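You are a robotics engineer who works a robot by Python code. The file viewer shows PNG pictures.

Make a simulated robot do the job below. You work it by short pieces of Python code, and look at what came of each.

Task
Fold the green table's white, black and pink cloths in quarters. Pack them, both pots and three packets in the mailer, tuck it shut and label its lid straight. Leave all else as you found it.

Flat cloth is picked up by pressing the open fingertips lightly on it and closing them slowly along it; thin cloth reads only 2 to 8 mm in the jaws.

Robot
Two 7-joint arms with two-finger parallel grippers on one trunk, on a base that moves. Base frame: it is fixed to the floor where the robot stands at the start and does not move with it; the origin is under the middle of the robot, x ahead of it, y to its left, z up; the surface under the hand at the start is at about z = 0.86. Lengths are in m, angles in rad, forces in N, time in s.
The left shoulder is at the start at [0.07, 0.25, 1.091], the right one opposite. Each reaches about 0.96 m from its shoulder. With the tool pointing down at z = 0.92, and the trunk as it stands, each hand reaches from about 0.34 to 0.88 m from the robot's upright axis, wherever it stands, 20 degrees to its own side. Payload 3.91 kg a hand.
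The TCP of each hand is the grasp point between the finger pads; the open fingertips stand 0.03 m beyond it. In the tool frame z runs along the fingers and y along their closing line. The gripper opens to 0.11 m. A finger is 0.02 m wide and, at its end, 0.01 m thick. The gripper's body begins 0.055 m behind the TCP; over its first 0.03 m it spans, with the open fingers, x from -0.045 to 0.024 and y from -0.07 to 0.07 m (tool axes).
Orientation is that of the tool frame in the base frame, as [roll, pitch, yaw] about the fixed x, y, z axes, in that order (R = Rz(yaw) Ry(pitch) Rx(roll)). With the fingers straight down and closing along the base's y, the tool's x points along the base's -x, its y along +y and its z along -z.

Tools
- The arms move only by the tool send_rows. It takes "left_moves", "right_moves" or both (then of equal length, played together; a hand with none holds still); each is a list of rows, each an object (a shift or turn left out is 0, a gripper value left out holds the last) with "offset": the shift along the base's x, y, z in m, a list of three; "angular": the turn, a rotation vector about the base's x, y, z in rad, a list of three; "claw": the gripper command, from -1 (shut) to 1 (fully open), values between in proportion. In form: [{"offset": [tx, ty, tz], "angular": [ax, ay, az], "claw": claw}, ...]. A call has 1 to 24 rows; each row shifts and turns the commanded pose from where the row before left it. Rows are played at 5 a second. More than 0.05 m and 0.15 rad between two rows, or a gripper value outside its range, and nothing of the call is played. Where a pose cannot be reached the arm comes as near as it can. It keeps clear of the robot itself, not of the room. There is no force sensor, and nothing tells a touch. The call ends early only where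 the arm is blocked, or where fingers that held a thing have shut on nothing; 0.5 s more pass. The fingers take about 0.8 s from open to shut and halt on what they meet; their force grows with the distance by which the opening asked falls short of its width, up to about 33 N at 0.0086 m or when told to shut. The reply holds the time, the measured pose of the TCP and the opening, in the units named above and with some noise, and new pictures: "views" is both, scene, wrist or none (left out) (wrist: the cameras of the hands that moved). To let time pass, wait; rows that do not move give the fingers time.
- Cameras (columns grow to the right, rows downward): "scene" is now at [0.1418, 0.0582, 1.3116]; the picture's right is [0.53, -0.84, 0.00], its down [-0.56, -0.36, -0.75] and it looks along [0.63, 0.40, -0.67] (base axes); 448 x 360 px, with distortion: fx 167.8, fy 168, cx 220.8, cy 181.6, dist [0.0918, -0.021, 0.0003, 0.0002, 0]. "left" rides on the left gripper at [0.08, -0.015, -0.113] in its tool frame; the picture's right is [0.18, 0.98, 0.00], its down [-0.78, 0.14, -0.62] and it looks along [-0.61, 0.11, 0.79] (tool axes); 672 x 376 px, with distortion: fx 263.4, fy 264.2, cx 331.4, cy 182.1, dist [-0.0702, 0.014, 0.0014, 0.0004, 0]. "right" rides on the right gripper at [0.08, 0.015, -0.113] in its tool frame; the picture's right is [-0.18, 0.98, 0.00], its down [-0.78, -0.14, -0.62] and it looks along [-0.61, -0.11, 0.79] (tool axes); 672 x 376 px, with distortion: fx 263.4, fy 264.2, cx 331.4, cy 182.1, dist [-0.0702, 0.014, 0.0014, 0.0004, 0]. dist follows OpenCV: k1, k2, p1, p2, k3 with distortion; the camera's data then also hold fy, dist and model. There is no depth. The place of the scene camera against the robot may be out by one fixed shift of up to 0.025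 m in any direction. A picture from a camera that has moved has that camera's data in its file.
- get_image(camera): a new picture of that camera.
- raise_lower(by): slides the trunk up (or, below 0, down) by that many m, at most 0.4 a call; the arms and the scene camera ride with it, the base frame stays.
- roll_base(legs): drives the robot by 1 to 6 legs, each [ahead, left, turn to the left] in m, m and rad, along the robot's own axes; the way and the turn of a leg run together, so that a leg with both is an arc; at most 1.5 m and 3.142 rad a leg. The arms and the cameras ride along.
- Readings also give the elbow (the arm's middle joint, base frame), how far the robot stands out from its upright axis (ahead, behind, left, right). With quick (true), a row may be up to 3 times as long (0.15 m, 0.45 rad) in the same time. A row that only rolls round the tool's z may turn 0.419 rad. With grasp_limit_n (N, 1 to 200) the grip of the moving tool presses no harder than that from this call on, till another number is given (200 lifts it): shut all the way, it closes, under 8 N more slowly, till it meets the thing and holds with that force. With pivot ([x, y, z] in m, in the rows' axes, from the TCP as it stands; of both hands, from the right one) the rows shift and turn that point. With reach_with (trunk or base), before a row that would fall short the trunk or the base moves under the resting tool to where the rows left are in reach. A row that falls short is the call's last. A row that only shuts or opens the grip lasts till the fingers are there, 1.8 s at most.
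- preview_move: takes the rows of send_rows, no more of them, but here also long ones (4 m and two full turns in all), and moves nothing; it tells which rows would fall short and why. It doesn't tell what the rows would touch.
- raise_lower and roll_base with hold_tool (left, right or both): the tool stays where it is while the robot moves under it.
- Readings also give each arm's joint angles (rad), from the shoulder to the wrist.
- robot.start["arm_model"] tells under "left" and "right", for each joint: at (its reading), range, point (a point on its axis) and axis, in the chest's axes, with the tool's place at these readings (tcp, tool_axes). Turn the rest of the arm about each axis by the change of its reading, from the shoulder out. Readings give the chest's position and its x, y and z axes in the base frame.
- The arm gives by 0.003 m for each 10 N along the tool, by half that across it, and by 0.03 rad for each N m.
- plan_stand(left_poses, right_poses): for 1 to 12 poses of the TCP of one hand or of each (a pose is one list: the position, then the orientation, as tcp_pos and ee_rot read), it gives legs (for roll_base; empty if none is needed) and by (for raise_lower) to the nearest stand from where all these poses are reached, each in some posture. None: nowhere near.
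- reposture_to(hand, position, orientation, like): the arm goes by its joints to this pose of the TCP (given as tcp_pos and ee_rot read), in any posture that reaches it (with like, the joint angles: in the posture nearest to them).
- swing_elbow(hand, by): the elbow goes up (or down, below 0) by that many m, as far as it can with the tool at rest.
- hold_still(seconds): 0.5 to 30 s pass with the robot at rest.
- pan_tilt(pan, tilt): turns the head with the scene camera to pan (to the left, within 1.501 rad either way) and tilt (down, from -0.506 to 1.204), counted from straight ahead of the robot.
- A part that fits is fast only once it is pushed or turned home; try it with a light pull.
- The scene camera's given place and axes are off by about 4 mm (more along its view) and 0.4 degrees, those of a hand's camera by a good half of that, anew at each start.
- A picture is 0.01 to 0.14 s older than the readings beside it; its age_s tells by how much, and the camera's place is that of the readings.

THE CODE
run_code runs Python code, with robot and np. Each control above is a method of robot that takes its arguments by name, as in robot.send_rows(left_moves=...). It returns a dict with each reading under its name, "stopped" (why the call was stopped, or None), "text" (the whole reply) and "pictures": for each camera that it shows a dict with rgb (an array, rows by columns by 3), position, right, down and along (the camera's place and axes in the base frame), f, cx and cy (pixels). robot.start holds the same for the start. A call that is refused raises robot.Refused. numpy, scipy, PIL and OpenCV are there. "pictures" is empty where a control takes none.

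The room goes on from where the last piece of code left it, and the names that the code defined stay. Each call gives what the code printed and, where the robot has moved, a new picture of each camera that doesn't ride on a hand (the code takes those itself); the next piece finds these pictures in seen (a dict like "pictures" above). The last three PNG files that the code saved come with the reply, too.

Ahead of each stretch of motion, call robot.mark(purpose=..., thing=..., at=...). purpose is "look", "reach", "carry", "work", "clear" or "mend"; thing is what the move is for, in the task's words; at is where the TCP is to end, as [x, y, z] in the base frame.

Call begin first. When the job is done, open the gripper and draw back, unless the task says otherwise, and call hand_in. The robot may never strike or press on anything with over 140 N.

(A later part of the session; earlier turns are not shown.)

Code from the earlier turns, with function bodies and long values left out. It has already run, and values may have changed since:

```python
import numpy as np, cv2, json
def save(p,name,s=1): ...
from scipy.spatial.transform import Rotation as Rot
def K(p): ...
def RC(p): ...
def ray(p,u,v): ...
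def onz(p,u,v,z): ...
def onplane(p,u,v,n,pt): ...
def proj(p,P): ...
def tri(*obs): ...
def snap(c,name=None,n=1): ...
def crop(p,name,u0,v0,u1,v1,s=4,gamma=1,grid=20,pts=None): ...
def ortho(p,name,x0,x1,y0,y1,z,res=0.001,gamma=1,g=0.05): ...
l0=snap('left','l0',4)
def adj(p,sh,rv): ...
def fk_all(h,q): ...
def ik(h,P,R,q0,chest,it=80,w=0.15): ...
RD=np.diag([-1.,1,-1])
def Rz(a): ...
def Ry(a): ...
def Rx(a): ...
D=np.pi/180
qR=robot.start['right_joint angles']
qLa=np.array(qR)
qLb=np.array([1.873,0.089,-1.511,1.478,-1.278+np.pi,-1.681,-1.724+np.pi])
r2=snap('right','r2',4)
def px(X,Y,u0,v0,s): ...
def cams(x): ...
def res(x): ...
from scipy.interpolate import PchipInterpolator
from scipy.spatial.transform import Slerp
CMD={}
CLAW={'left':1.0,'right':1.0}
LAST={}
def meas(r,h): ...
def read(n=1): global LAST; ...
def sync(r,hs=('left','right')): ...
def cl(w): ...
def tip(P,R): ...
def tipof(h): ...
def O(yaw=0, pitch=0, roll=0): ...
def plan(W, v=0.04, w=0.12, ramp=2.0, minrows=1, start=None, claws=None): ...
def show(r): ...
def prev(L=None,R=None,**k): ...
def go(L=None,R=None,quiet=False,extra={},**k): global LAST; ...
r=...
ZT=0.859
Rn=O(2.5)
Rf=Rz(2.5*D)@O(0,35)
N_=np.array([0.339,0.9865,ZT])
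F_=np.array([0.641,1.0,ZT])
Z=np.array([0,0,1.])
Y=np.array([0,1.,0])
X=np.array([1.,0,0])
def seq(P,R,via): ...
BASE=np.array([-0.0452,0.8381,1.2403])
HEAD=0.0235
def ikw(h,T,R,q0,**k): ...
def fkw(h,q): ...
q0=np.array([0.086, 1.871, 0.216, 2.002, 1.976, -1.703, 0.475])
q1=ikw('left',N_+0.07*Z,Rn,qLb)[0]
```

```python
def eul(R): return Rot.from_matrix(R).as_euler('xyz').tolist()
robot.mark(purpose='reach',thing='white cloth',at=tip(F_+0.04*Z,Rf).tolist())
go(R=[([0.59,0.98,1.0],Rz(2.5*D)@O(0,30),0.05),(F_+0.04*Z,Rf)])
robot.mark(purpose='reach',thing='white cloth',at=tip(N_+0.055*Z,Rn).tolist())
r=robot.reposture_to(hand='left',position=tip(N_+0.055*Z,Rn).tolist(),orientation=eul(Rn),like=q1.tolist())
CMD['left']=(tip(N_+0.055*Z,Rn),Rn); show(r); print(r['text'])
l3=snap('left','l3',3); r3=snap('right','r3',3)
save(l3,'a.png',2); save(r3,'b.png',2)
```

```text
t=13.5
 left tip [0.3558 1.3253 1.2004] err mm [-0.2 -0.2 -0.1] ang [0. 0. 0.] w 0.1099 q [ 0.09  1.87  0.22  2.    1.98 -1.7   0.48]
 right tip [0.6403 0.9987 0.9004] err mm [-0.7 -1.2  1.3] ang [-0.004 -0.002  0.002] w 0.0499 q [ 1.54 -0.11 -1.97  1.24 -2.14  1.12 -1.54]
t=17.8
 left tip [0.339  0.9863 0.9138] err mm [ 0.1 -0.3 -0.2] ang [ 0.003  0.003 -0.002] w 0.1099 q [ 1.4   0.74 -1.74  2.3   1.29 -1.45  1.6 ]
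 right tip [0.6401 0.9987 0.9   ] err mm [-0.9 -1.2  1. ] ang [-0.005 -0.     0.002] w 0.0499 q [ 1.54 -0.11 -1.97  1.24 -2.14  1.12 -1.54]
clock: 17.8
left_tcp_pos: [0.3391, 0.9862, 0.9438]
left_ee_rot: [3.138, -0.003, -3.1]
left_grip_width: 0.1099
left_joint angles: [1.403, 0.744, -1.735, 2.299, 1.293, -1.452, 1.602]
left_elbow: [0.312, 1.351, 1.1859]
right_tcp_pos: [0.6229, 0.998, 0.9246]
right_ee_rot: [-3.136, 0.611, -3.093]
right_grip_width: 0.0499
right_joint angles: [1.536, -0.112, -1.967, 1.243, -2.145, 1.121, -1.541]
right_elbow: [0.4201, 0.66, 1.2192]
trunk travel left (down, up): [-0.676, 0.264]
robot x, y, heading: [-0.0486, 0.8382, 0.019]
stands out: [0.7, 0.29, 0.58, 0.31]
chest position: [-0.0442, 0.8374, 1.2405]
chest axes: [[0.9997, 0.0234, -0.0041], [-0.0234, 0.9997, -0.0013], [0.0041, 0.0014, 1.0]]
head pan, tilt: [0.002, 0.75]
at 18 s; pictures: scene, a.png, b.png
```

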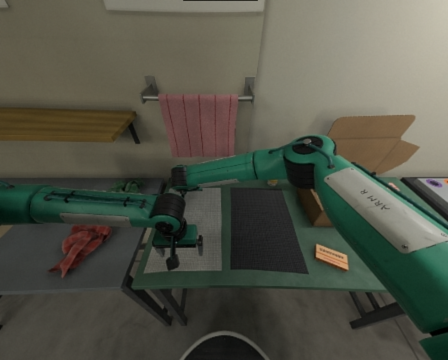

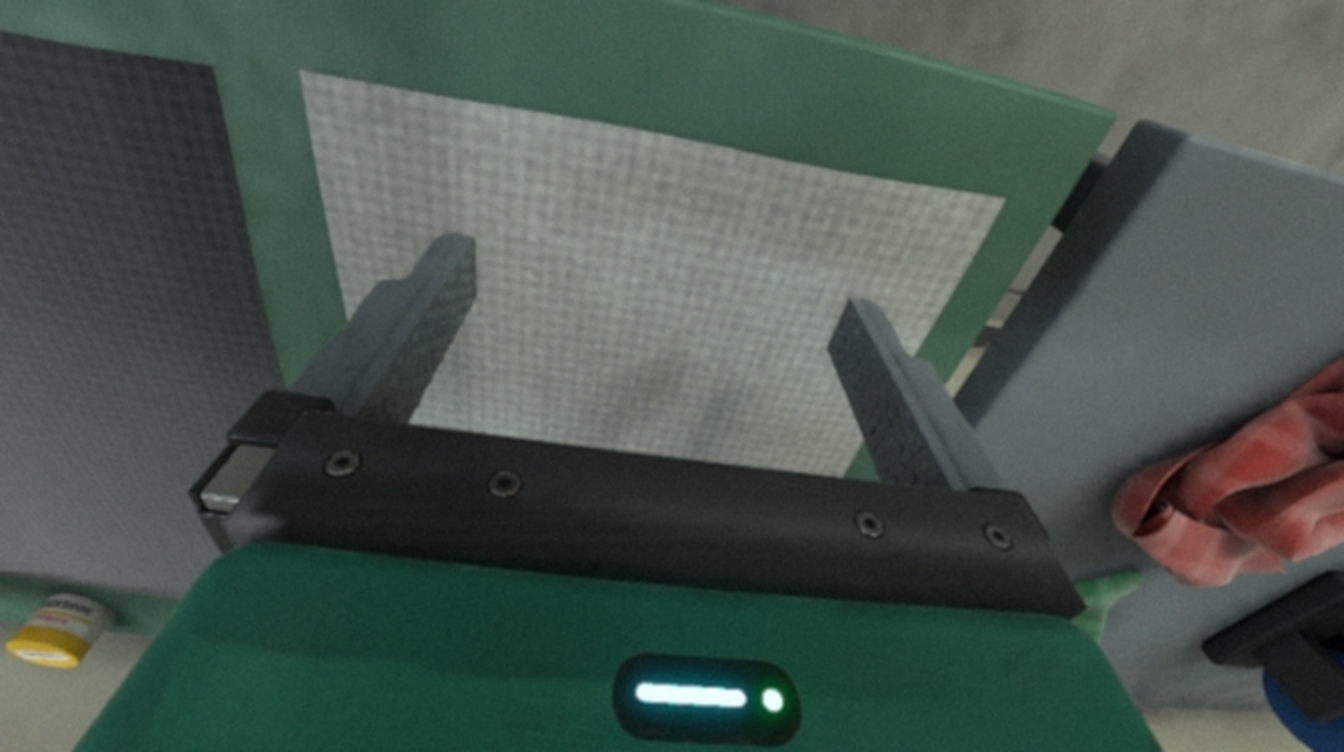

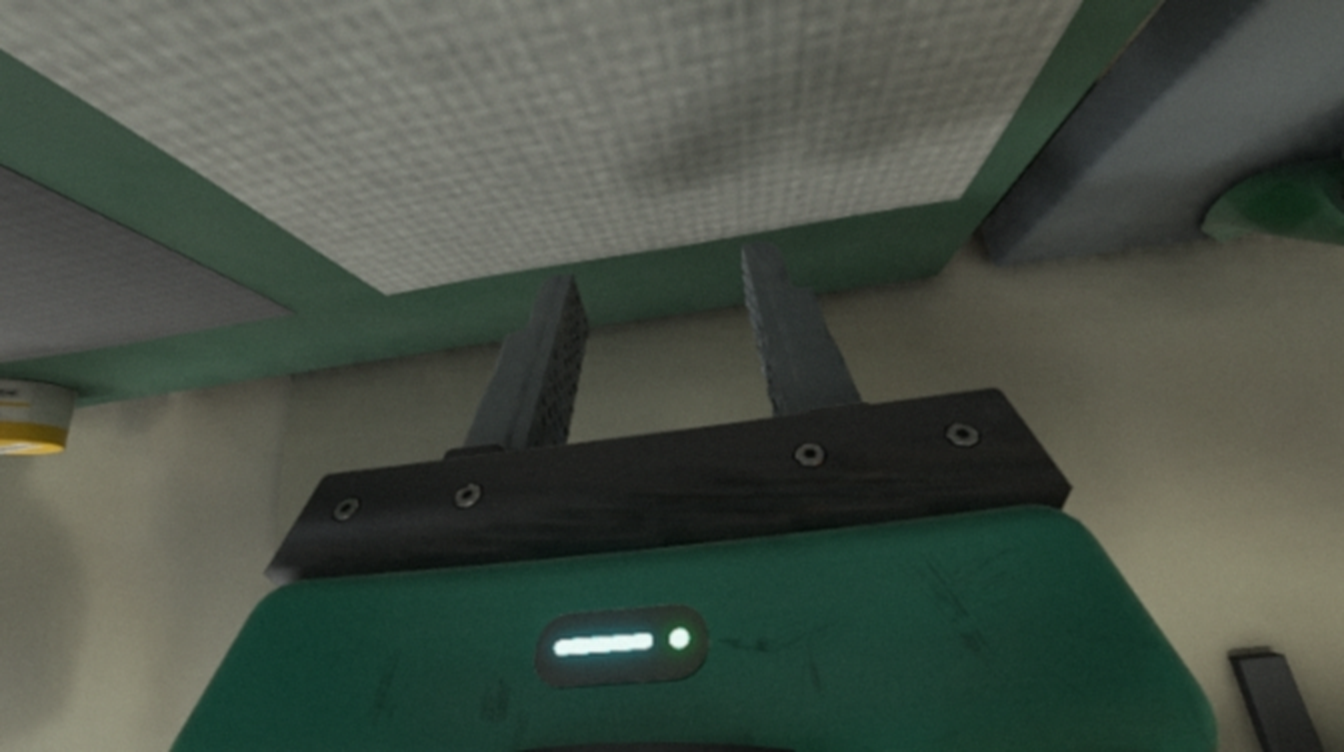

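```python
for p,a,b in [(l3,(301,70),(1005,199)),(r3,(387,295),(963,198))]:
    for z in [0.855,0.86,0.865]:
        A=onz(p,*px(*a,0,0,2),z);B=onz(p,*px(*b,0,0,2),z); print(z,A,B,(A+B)/2,np.linalg.norm(A-B))
print(tri((l3,*px(301,70,0,0,2)),(l0,*px(1325,83,0,0,2))))
print(tri((l3,*px(214,67,0,0,2)),(l0,638.5,39)))
print(tri((r3,*px(387,295,0,0,2)),(r2,*px(626,319,0,0,2))))
print(tri((r3,*px(296,313,0,0,2)),(r2,*px(581,328,0,0,2))))
# fingertip check
for p,h,w in [(l3,'left',0.11),(r3,'right',0.05)]:
    P,R=meas(LAST if h=='right' else r,h)
    pts=[P+R@np.array([x,s*(w/2+d),0.03]) for x in (-0.01,0.01) for s in (-1,1) for d in (0,0.01)]
    crop(p,h+'.png',200,90,460,220,5,0.7,20,pts)
s3=snap('scene','s3',6); crop(s3,'a.png',130,65,270,170,8,0.8,10)
```

```text
0.855 [0.3127 0.8505 0.855 ] [0.3007 1.1179 0.855 ] [0.3067 0.9842 0.855 ] 0.26765839798519214
0.86 [0.3114 0.8534 0.86  ] [0.2997 1.1142 0.86  ] [0.3055 0.9838 0.86  ] 0.26101015163682667
0.865 [0.3101 0.8563 0.865 ] [0.2987 1.1104 0.865 ] [0.3044 0.9834 0.865 ] 0.2543619052884613
0.855 [0.6996 0.8665 0.855 ] [0.6856 1.1236 0.855 ] [0.6926 0.995  0.855 ] 0.25748566656789407
0.86 [0.6907 0.8725 0.86  ] [0.6772 1.1186 0.86  ] [0.684  0.9956 0.86  ] 0.24638714645720883
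0.865 [0.6817 0.8786 0.865 ] [0.6689 1.1136 0.865 ] [0.6753 0.9961 0.865 ] 0.23528862634652375
(array([0.3108, 0.8559, 0.8642]), [0.0005651259320691059, 0.0005651259320691557])
(array([0.3149, 0.8263, 0.8642]), [0.00024435729373305514, 0.00024435729373310317])
(array([0.69  , 0.8721, 0.8599]), [0.0007418934153766901, 0.0007418934153765802])
(array([0.6945, 0.8221, 0.859 ]), [0.0010465389946543511, 0.0010465389946542887])
at 18 s; pictures: left.png, right.png, a.png
```

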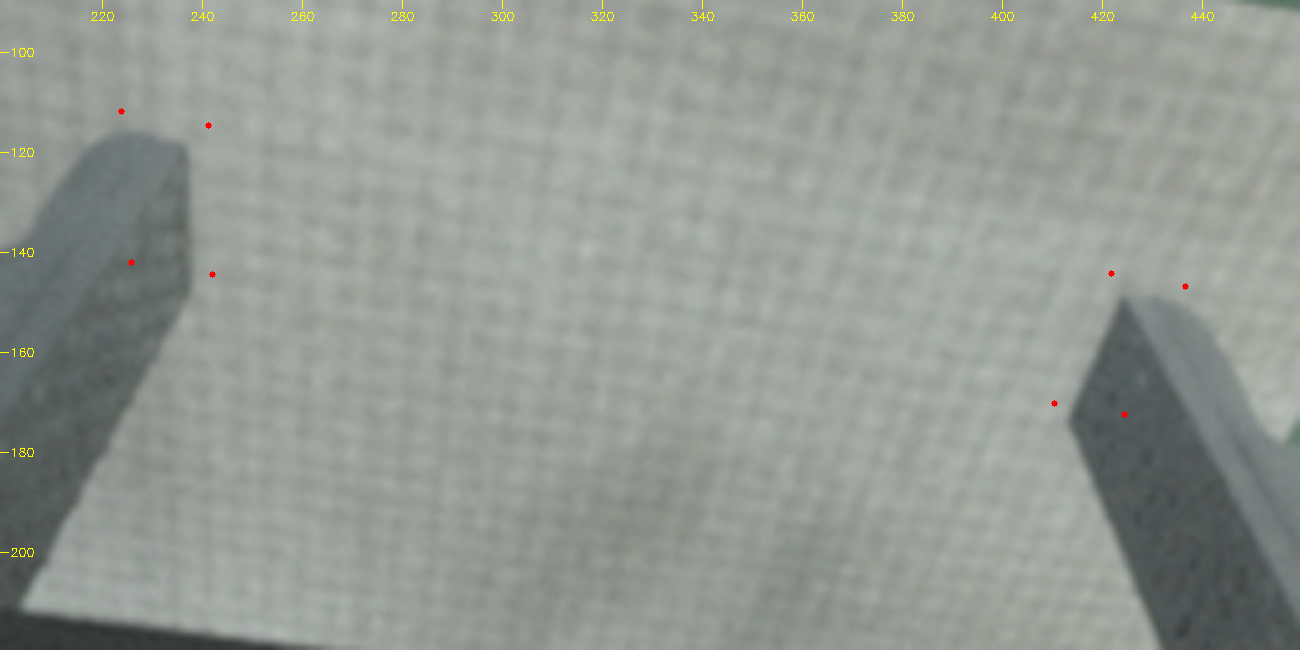

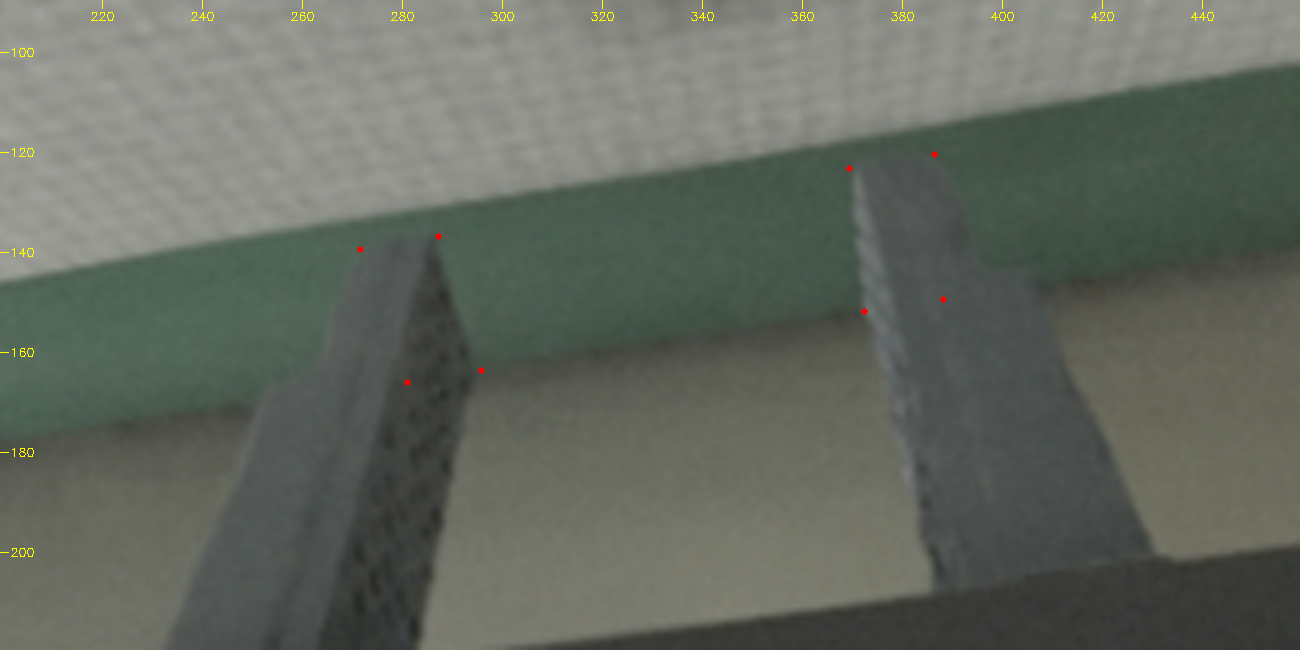

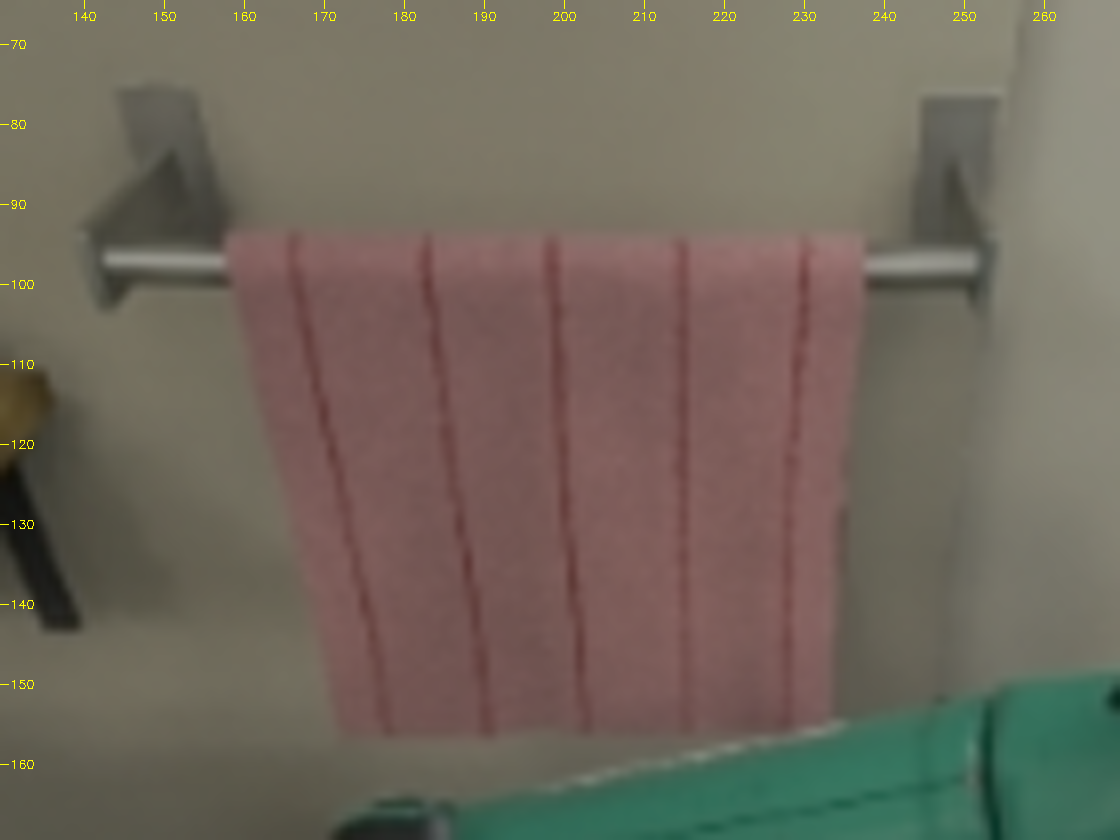

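```python
def errz(r,h): return meas(r,h)[0][2]-CMD[h][0][2]
def touch(hs,thr=0.0009,step=0.002,maxd=0.012,base=None):
    base=base or {h:errz(LAST,h) for h in hs}; act=list(hs); d=0
    while act and d<maxd:
        W={('L' if h=='left' else 'R'):[(tipof(h)-step*Z,)] for h in act}
        r=go(**W,quiet=True,ramp=0); d+=step
        print(' '.join('%s cmd %.4f err %.1f'%(h,tipof(h)[2],1000*(errz(r,h)-base[h])) for h in hs))
        act=[h for h in act if errz(r,h)-base[h]<thr]
    show(LAST)
Rn=O(1.8); Rf=Rz(1.8*D)@O(0,35)
N_=np.array([0.339,0.9846,0]); F_=np.array([0.641,0.995,0])
robot.mark(purpose='reach',thing='white cloth',at=tip(N_+0.862*Z,Rn).tolist())
go(L=[(N_+0.869*Z,Rn,0.05)],R=[(F_+0.870*Z,Rf,0.05)],v=0.012)
touch(['left','right'])
```

```text
t=19.4
 left tip [0.3391 0.9849 0.8685] err mm [ 0.2  0.4 -0.5] ang [-0.002  0.004  0.005] w 0.0499 q [ 1.32  0.73 -1.78  2.25  1.18 -1.4   1.59]
 right tip [0.6402 0.9937 0.8709] err mm [-0.8 -1.3  0.9] ang [-0.005  0.002  0.004] w 0.0499 q [ 1.49 -0.12 -2.    1.22 -2.17  1.1  -1.52]
left cmd 0.8670 err 0.7 right cmd 0.8680 err 0.4
left cmd 0.8650 err 0.7 right cmd 0.8660 err -0.1
left cmd 0.8630 err 2.5 right cmd 0.8640 err -0.1
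left cmd 0.8630 err 2.6 right cmd 0.8620 err 1.6
t=21.7
 left tip [0.339  0.9844 0.8651] err mm [ 0.1 -0.2  2.1] ang [-0.002  0.002  0.005] w 0.0499 q [ 1.31  0.73 -1.78  2.25  1.18 -1.4   1.58]
 right tip [0.6401 0.9931 0.8645] err mm [-0.9 -1.8  2.5] ang [-0.007 -0.     0.004] w 0.0499 q [ 1.48 -0.12 -2.    1.2  -2.18  1.09 -1.52]
at 22 s; pictures: scene
```

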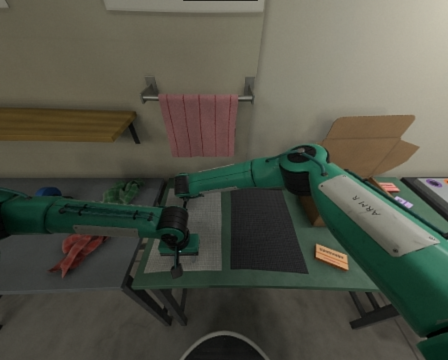

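```python
def claws(hs,ws,extra={},quiet=False):
    global LAST
    rows=[{'claw':cl(w)} for w in ws]
    r=robot.send_rows(**{h+'_moves':rows for h in hs},**extra); LAST=r
    for h in hs: CLAW[h]=cl(ws[-1])
    if not quiet: show(r)
    return r
def hands(n=2,s=2):
    a=snap('left','l',n); b=snap('right','r',n); c=snap('scene','s',4)
    save(a,'a.png',s); save(b,'b.png',s); return a,b,c
robot.mark(purpose='work',thing='white cloth',at=CMD['left'][0].tolist())
claws(['left','right'],[0.043,0.036,0.029,0.022,0.015,0.0])
a,b,c=hands()
```

```text
t=24.5
 left tip [0.3393 0.9843 0.865 ] err mm [ 0.3 -0.3  2. ] ang [-0.002 -0.     0.003] w 0.0022 q [ 1.31  0.73 -1.78  2.25  1.17 -1.4   1.58]
 right tip [0.6397 0.9932 0.8645] err mm [-1.3 -1.8  2.5] ang [-0.001 -0.     0.001] w 0.0019 q [ 1.48 -0.12 -2.    1.21 -2.18  1.09 -1.51]
at 25 s; pictures: scene, a.png, b.png
```

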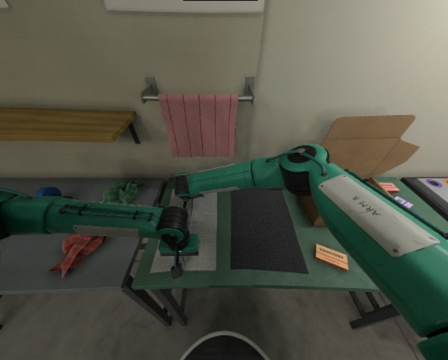

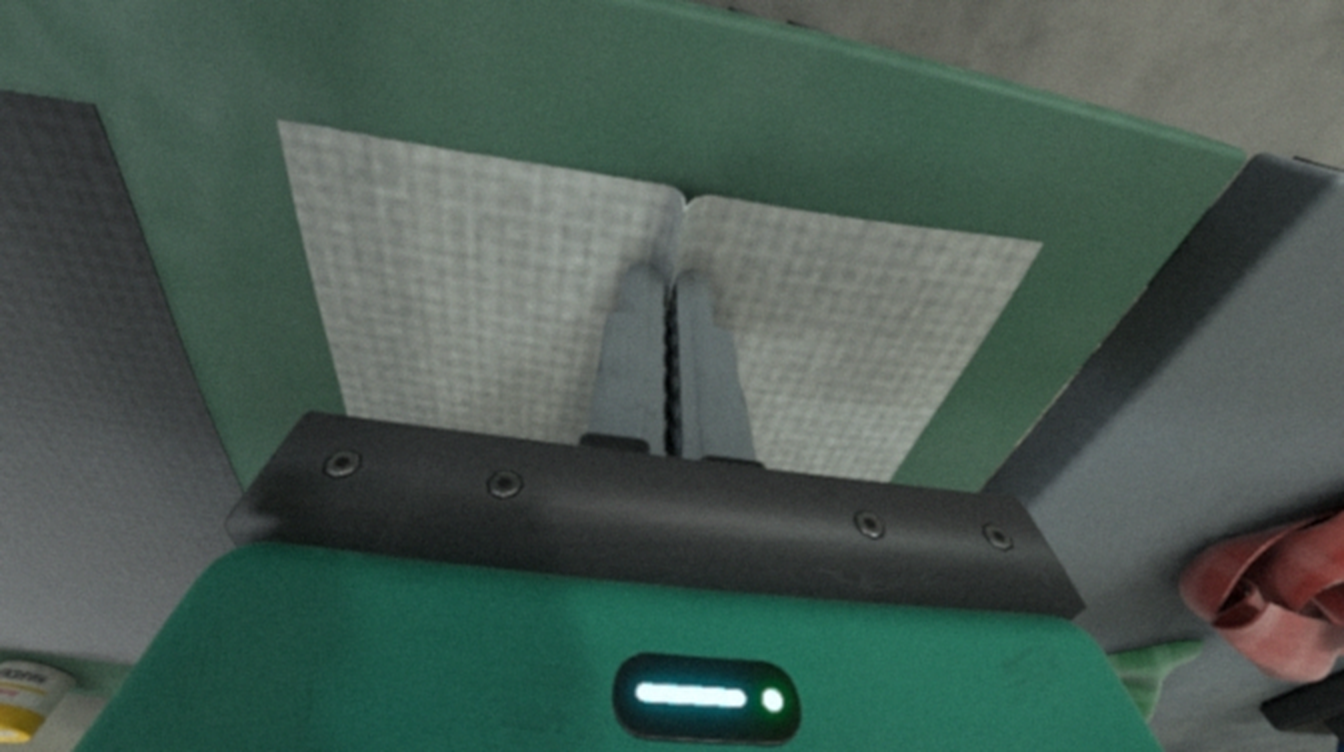

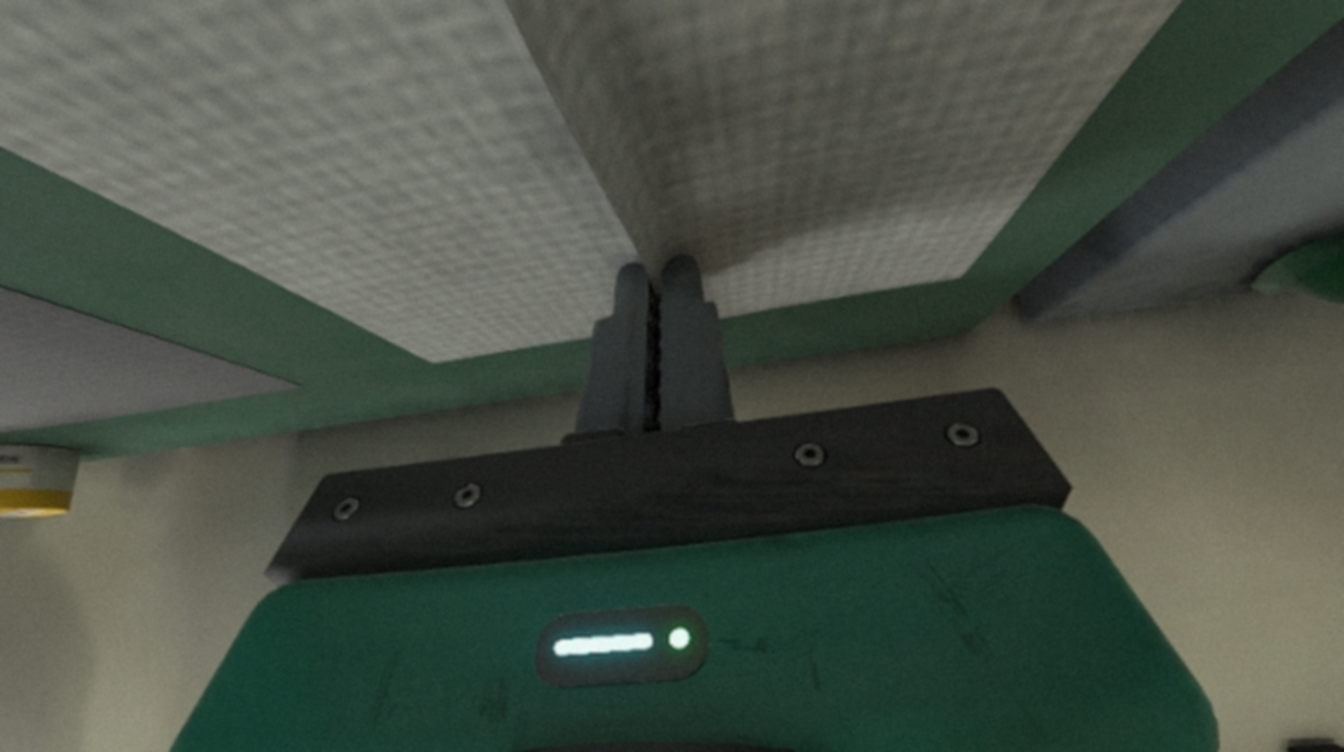

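```python
robot.mark(purpose='work',thing='white cloth',at=tip(N_+0.985*Z,Rn).tolist())
go(L=[(N_+0.985*Z,)],R=[(F_+0.985*Z,)],v=0.02)
a,b,c=hands(); crop(c,'c.png',120,150,300,300,6,0.8,10)
```

```text
t=26.6
 left tip [0.3388 0.9849 0.9855] err mm [-0.2  0.3  0.5] ang [-0.002 -0.     0.   ] w 0.0022 q [ 1.53  0.75 -1.64  2.34  1.48 -1.52  1.6 ]
 right tip [0.64   0.9936 0.9866] err mm [-1.  -1.5  1.6] ang [0.    0.002 0.002] w 0.0019 q [ 1.66 -0.07 -1.89  1.33 -2.04  1.21 -1.58]
at 27 s; pictures: scene, a.png, b.png, c.png
```

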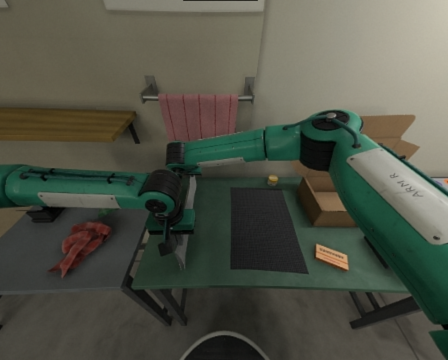

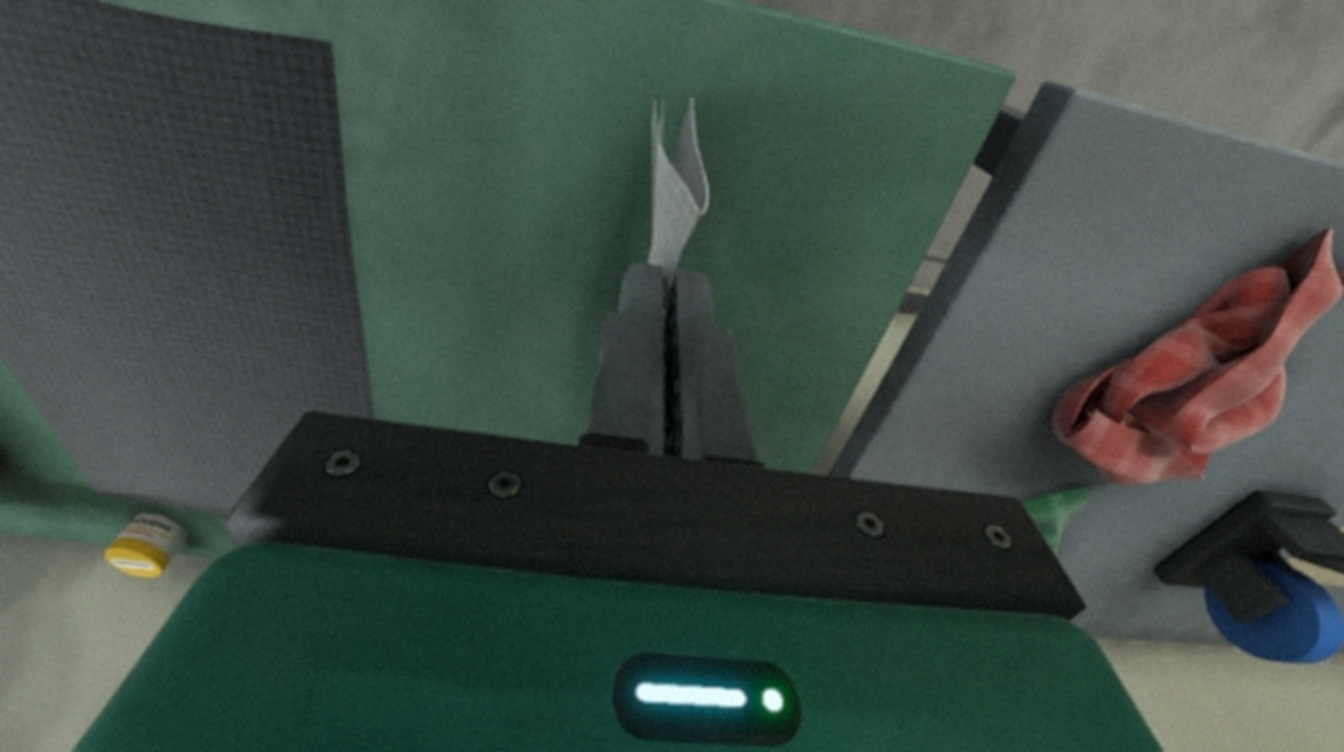

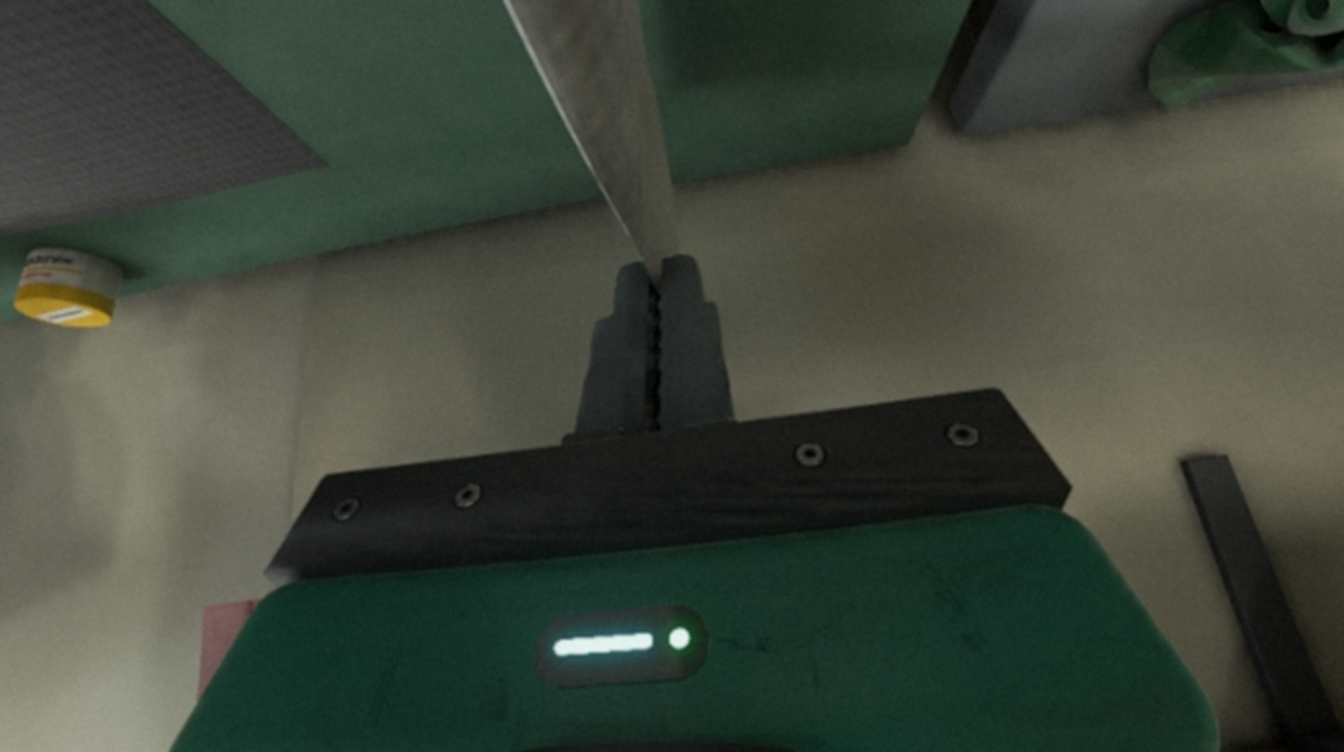

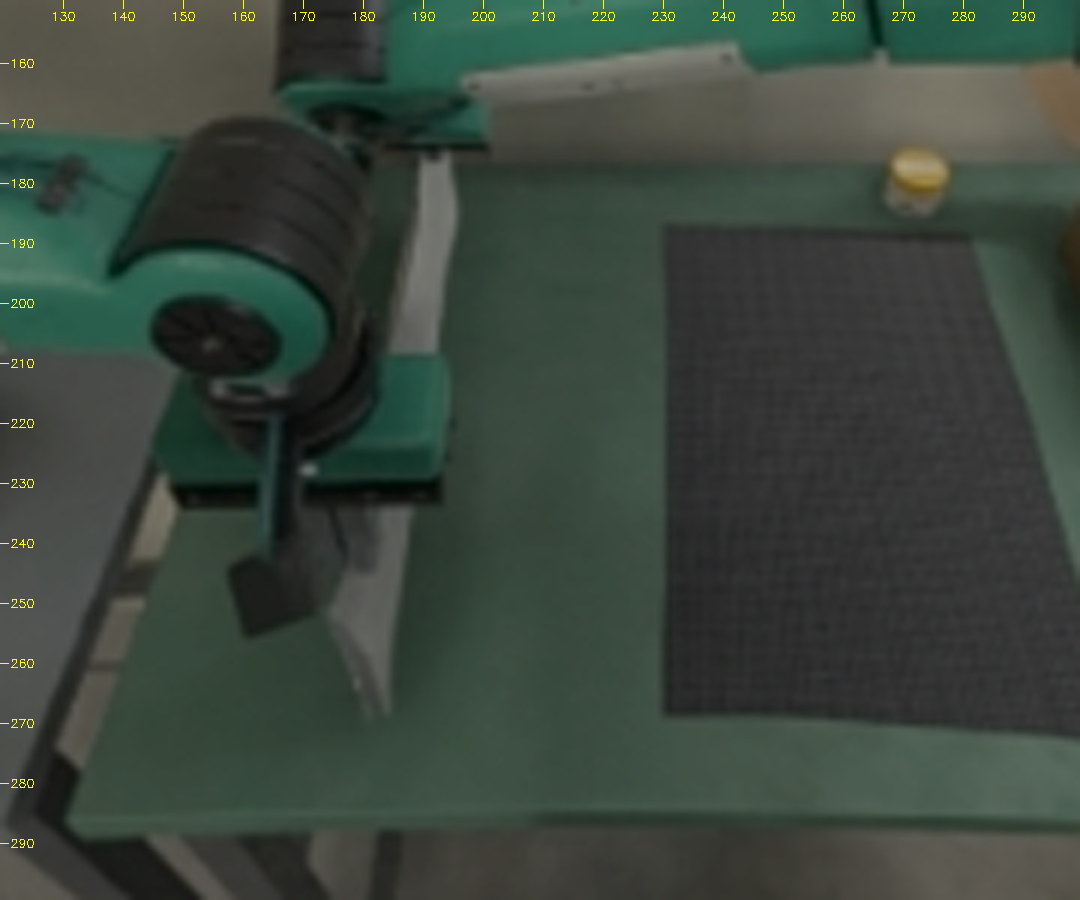

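```python
def arc(P0,d,L,H,z0,R0,axis,ang,n=6):
    out=[]
    for th in np.linspace(0,np.pi/2,n+1)[1:]:
        s=np.sin(th); P=np.array([P0[0],P0[1],0])+np.array(d)*L*(0.6*s+0.4*th/(np.pi/2))+Z*(z0+H*np.cos(th))
        out.append((P,Rot.from_rotvec(np.array(axis)*ang*D*th/(np.pi/2)).as_matrix()@R0))
    return out
d=Rz(1.8*D)@-Y
La=arc(N_,d,0.14,0.112,0.873,Rn,X,20); Ra=arc(F_,d,0.14,0.112,0.873,Rf,X,20)
prev(L=La,R=Ra,v=0.02)
robot.mark(purpose='work',thing='white cloth',at=tip(*La[-1]).tolist())
go(L=La,R=Ra,v=0.02)
a,b,c=hands(); crop(c,'c.png',120,150,300,300,6,0.8,10)
```

```text
12 rows: every row is in reach
t=30.8
 left tip [0.3437 0.8444 0.873 ] err mm [ 0.2 -0.3  0. ] ang [-0.    -0.001 -0.002] w 0.0022 q [ 1.4   0.11 -1.85  1.9   1.39 -1.69  1.84]
 right tip [0.6441 0.8533 0.8738] err mm [-1.3 -1.8  0.8] ang [ 0.     0.002 -0.001] w 0.0019 q [ 1.45  0.38 -1.92  1.61 -2.43  0.8  -1.35]
at 31 s; pictures: scene, a.png, b.png, c.png
```

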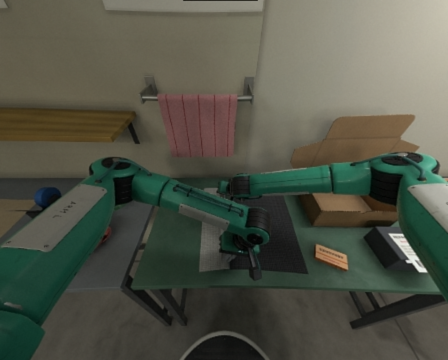

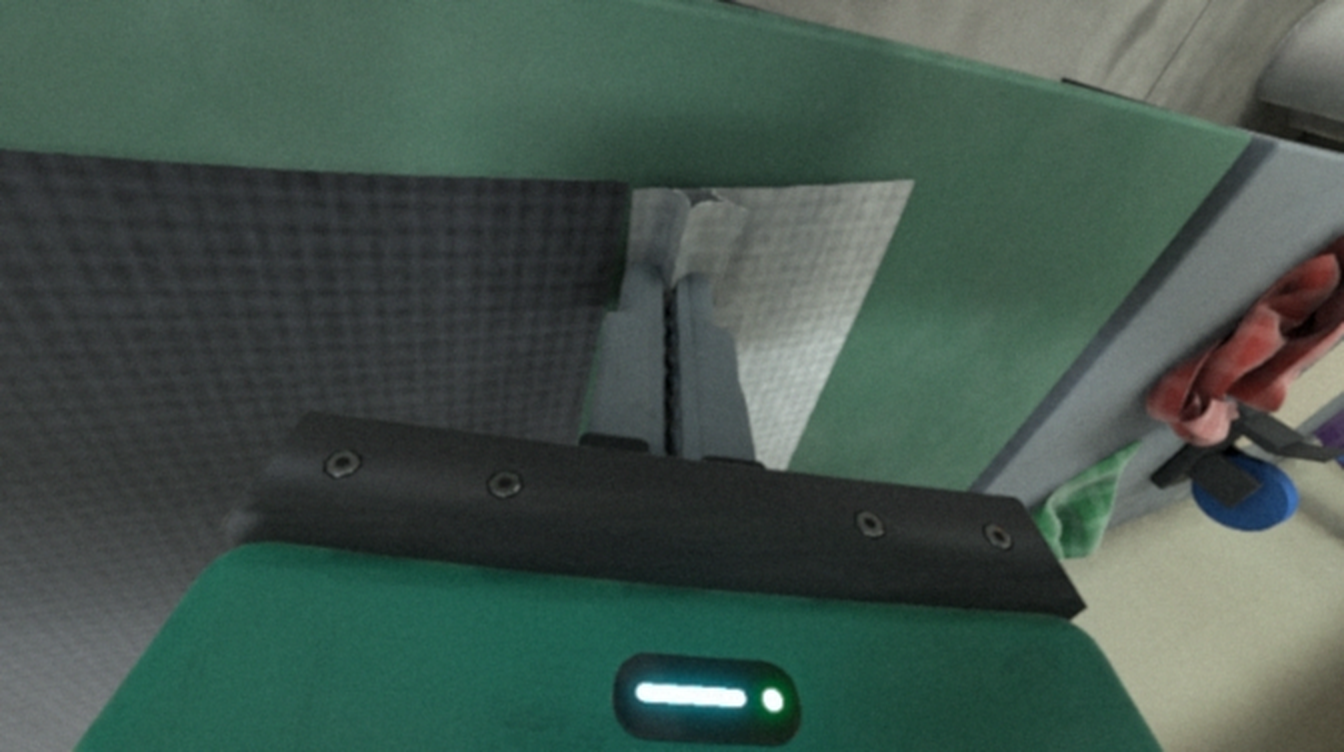

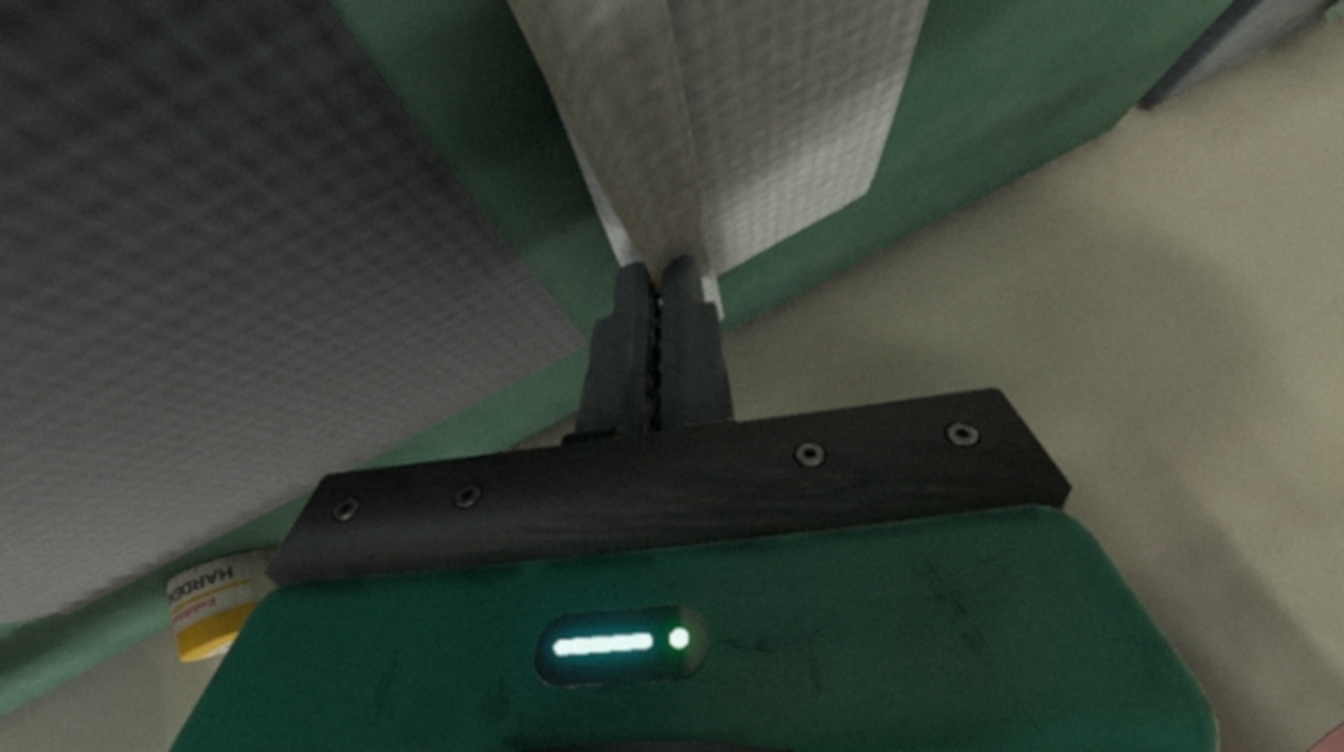

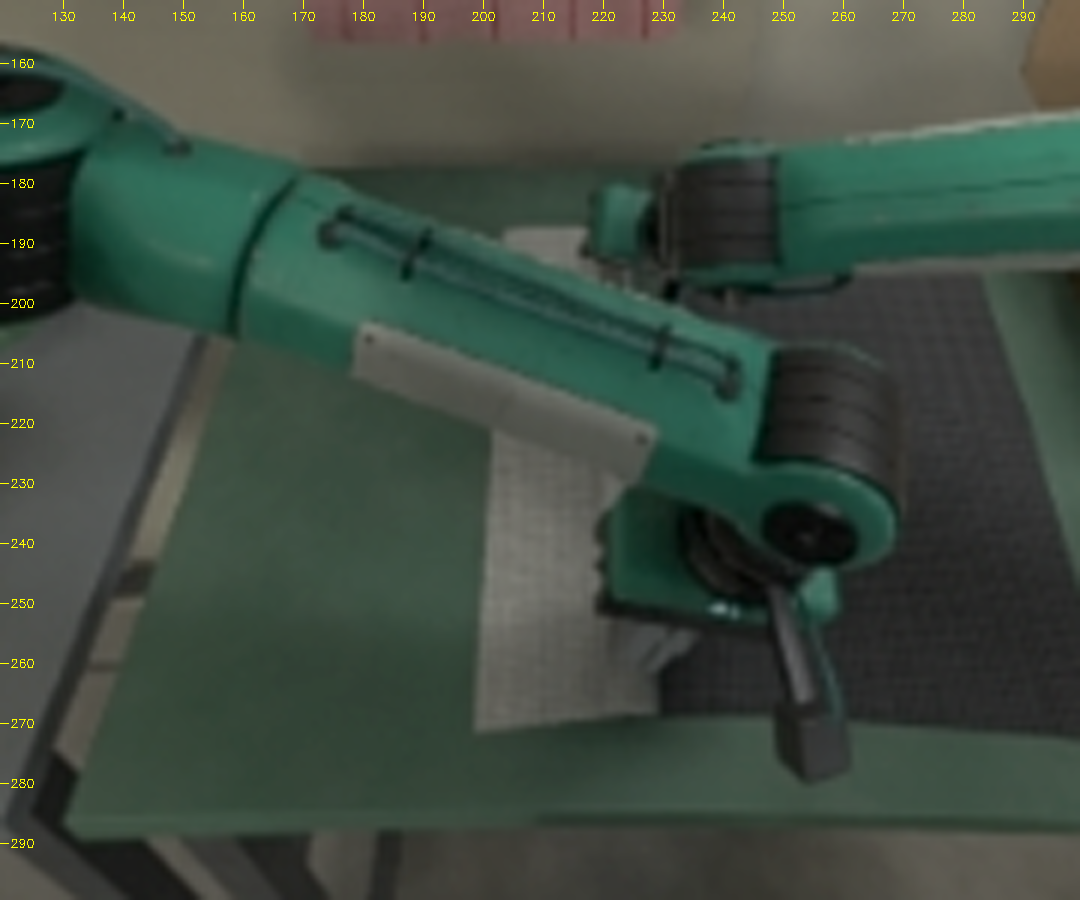

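```python
a=snap('left','l',8); b=snap('right','r',8)
crop(a,'a.png',290,70,470,200,7,0.7,20); crop(b,'b.png',230,0,480,190,5,0.6,20)
for uv in [(633,189),(745,205),(912,181),(790,468)]: print(onz(a,*px(*uv,0,0,2),0.865))
```

```text
[0.3164 0.8309 0.865 ]
[0.3187 0.8683 0.865 ]
[0.305  0.9319 0.865 ]
[0.4595 0.9456 0.865 ]
at 31 s; pictures: a.png, b.png
```

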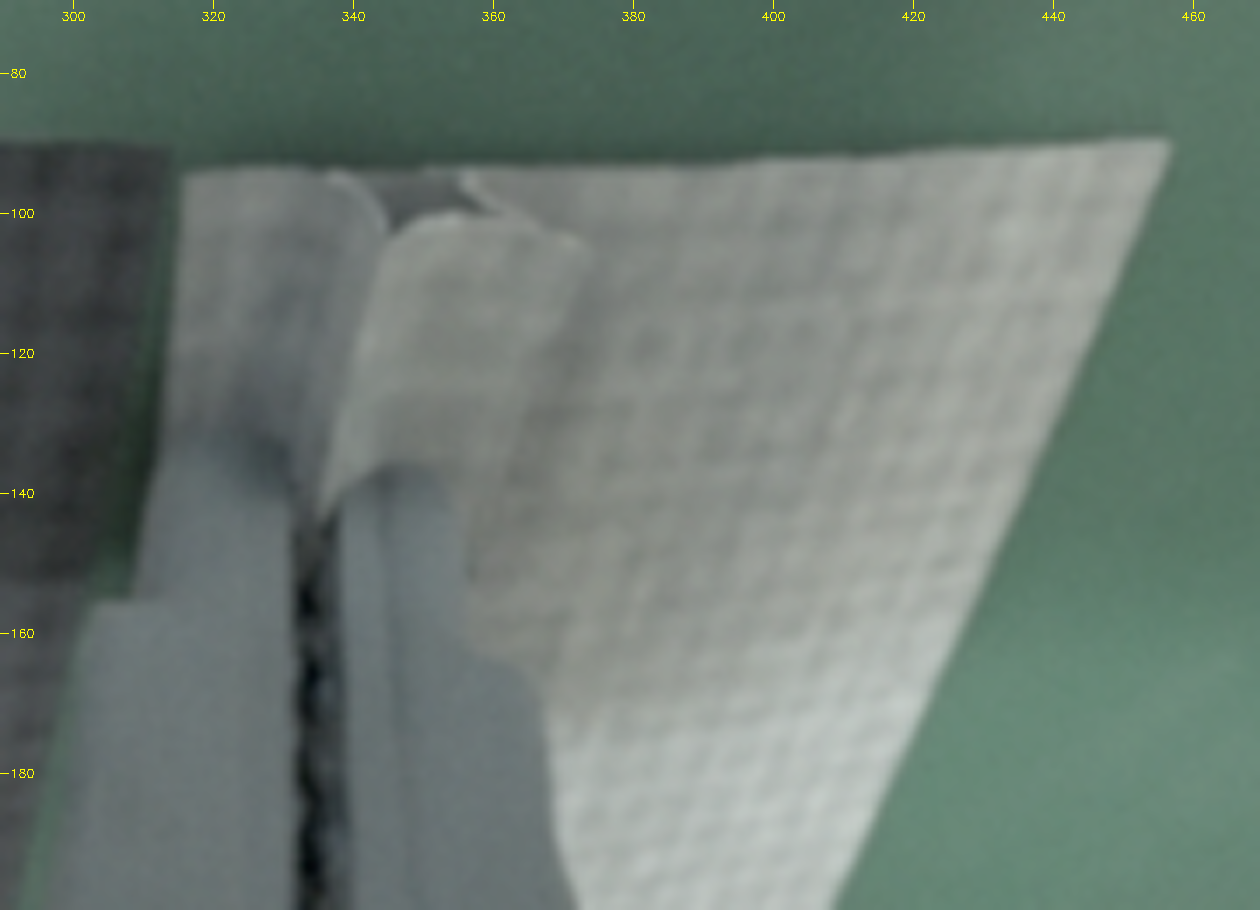

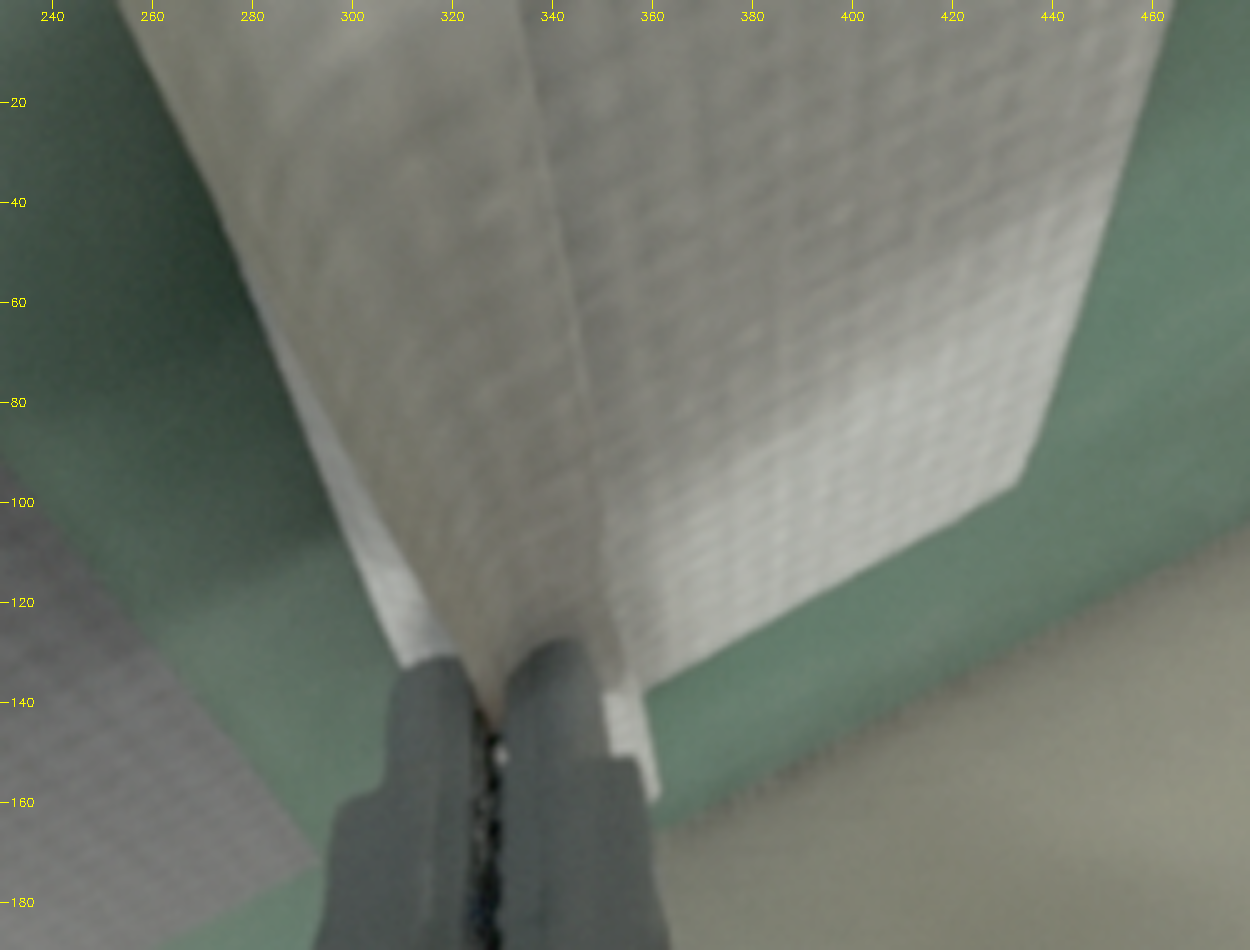

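```python
def lay(P0,d,R0,axis,ang,pts):
    return [(np.array([P0[0],P0[1],0])+np.array(d)*s+Z*z,Rot.from_rotvec(np.array(axis)*ang*D*f).as_matrix()@R0) for s,z,f in pts]
d=Rz(1.8*D)@Y
pts=[(-0.115,0.94,-1),(-0.07,0.99,-0.3),(-0.03,0.965,0.2),(0.015,0.915,0.6),(0.055,0.884,1),(0.095,0.875,1)]
La=lay(N_,d,Rn,X,-12,pts); Ra=lay(F_,d,Rf,X,-12,pts)
r=prev(L=La,R=Ra,v=0.022)
if 'short' not in r['text']:
    robot.mark(purpose='mend',thing='white cloth',at=tip(*La[-1]).tolist())
    go(L=La,R=Ra,v=0.022)
    a,b,c=hands(); crop(c,'c.png',120,150,300,300,6,0.8,10)
```

```text
18 rows: right hand would fall short: row 17, 18 (row 17: joint 2 at its end (1 is at the shoulder); short by 0.013 m and 0.0 rad; no clear posture reaches the last pose from here; it does with the base 0.0 m ahead and 0.1 to the left; it does with the tool turned by [0.209, 0.035, 0.14] rad about the base axes; with reach_with the robot looks for a place from which the rows are in reach)
at 31 s; pictures: scene
```

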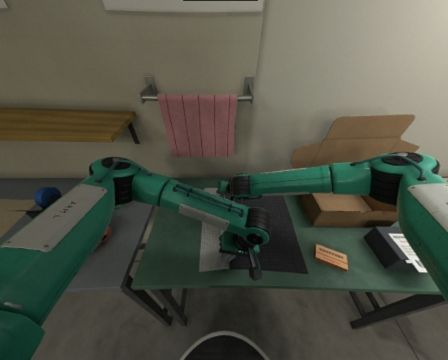

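```python
pts=[(-0.125,0.94,-2),(-0.09,0.99,-0.6),(-0.05,0.965,0.2),(-0.005,0.915,0.6),(0.035,0.884,1),(0.075,0.875,1)]
La=lay(N_,d,Rn,X,-6,pts); Ra=lay(F_,d,Rf,X,-6,pts)
r=prev(L=La,R=Ra,v=0.022)
if 'short' not in r['text']:
    robot.mark(purpose='mend',thing='white cloth',at=tip(*La[-1]).tolist())
    go(L=La,R=Ra,v=0.022)
    a,b,c=hands(); crop(c,'c.png',120,150,300,300,6,0.8,10)
```

```text
18 rows: every row is in reach
t=35.9
 left tip [0.3366 1.06   0.8749] err mm [-0.   0.5 -0.1] ang [-0.002 -0.     0.001] w 0.0022 q [ 1.3   1.03 -1.75  2.31  1.21 -1.27  1.34]
 right tip [0.6374 1.0688 0.8758] err mm [-1.2 -1.   0.8] ang [-0.005  0.001 -0.003] w 0.0019 q [ 1.45 -0.37 -2.    0.88 -2.07  1.17 -1.68]
at 36 s; pictures: scene, a.png, b.png, c.png
```

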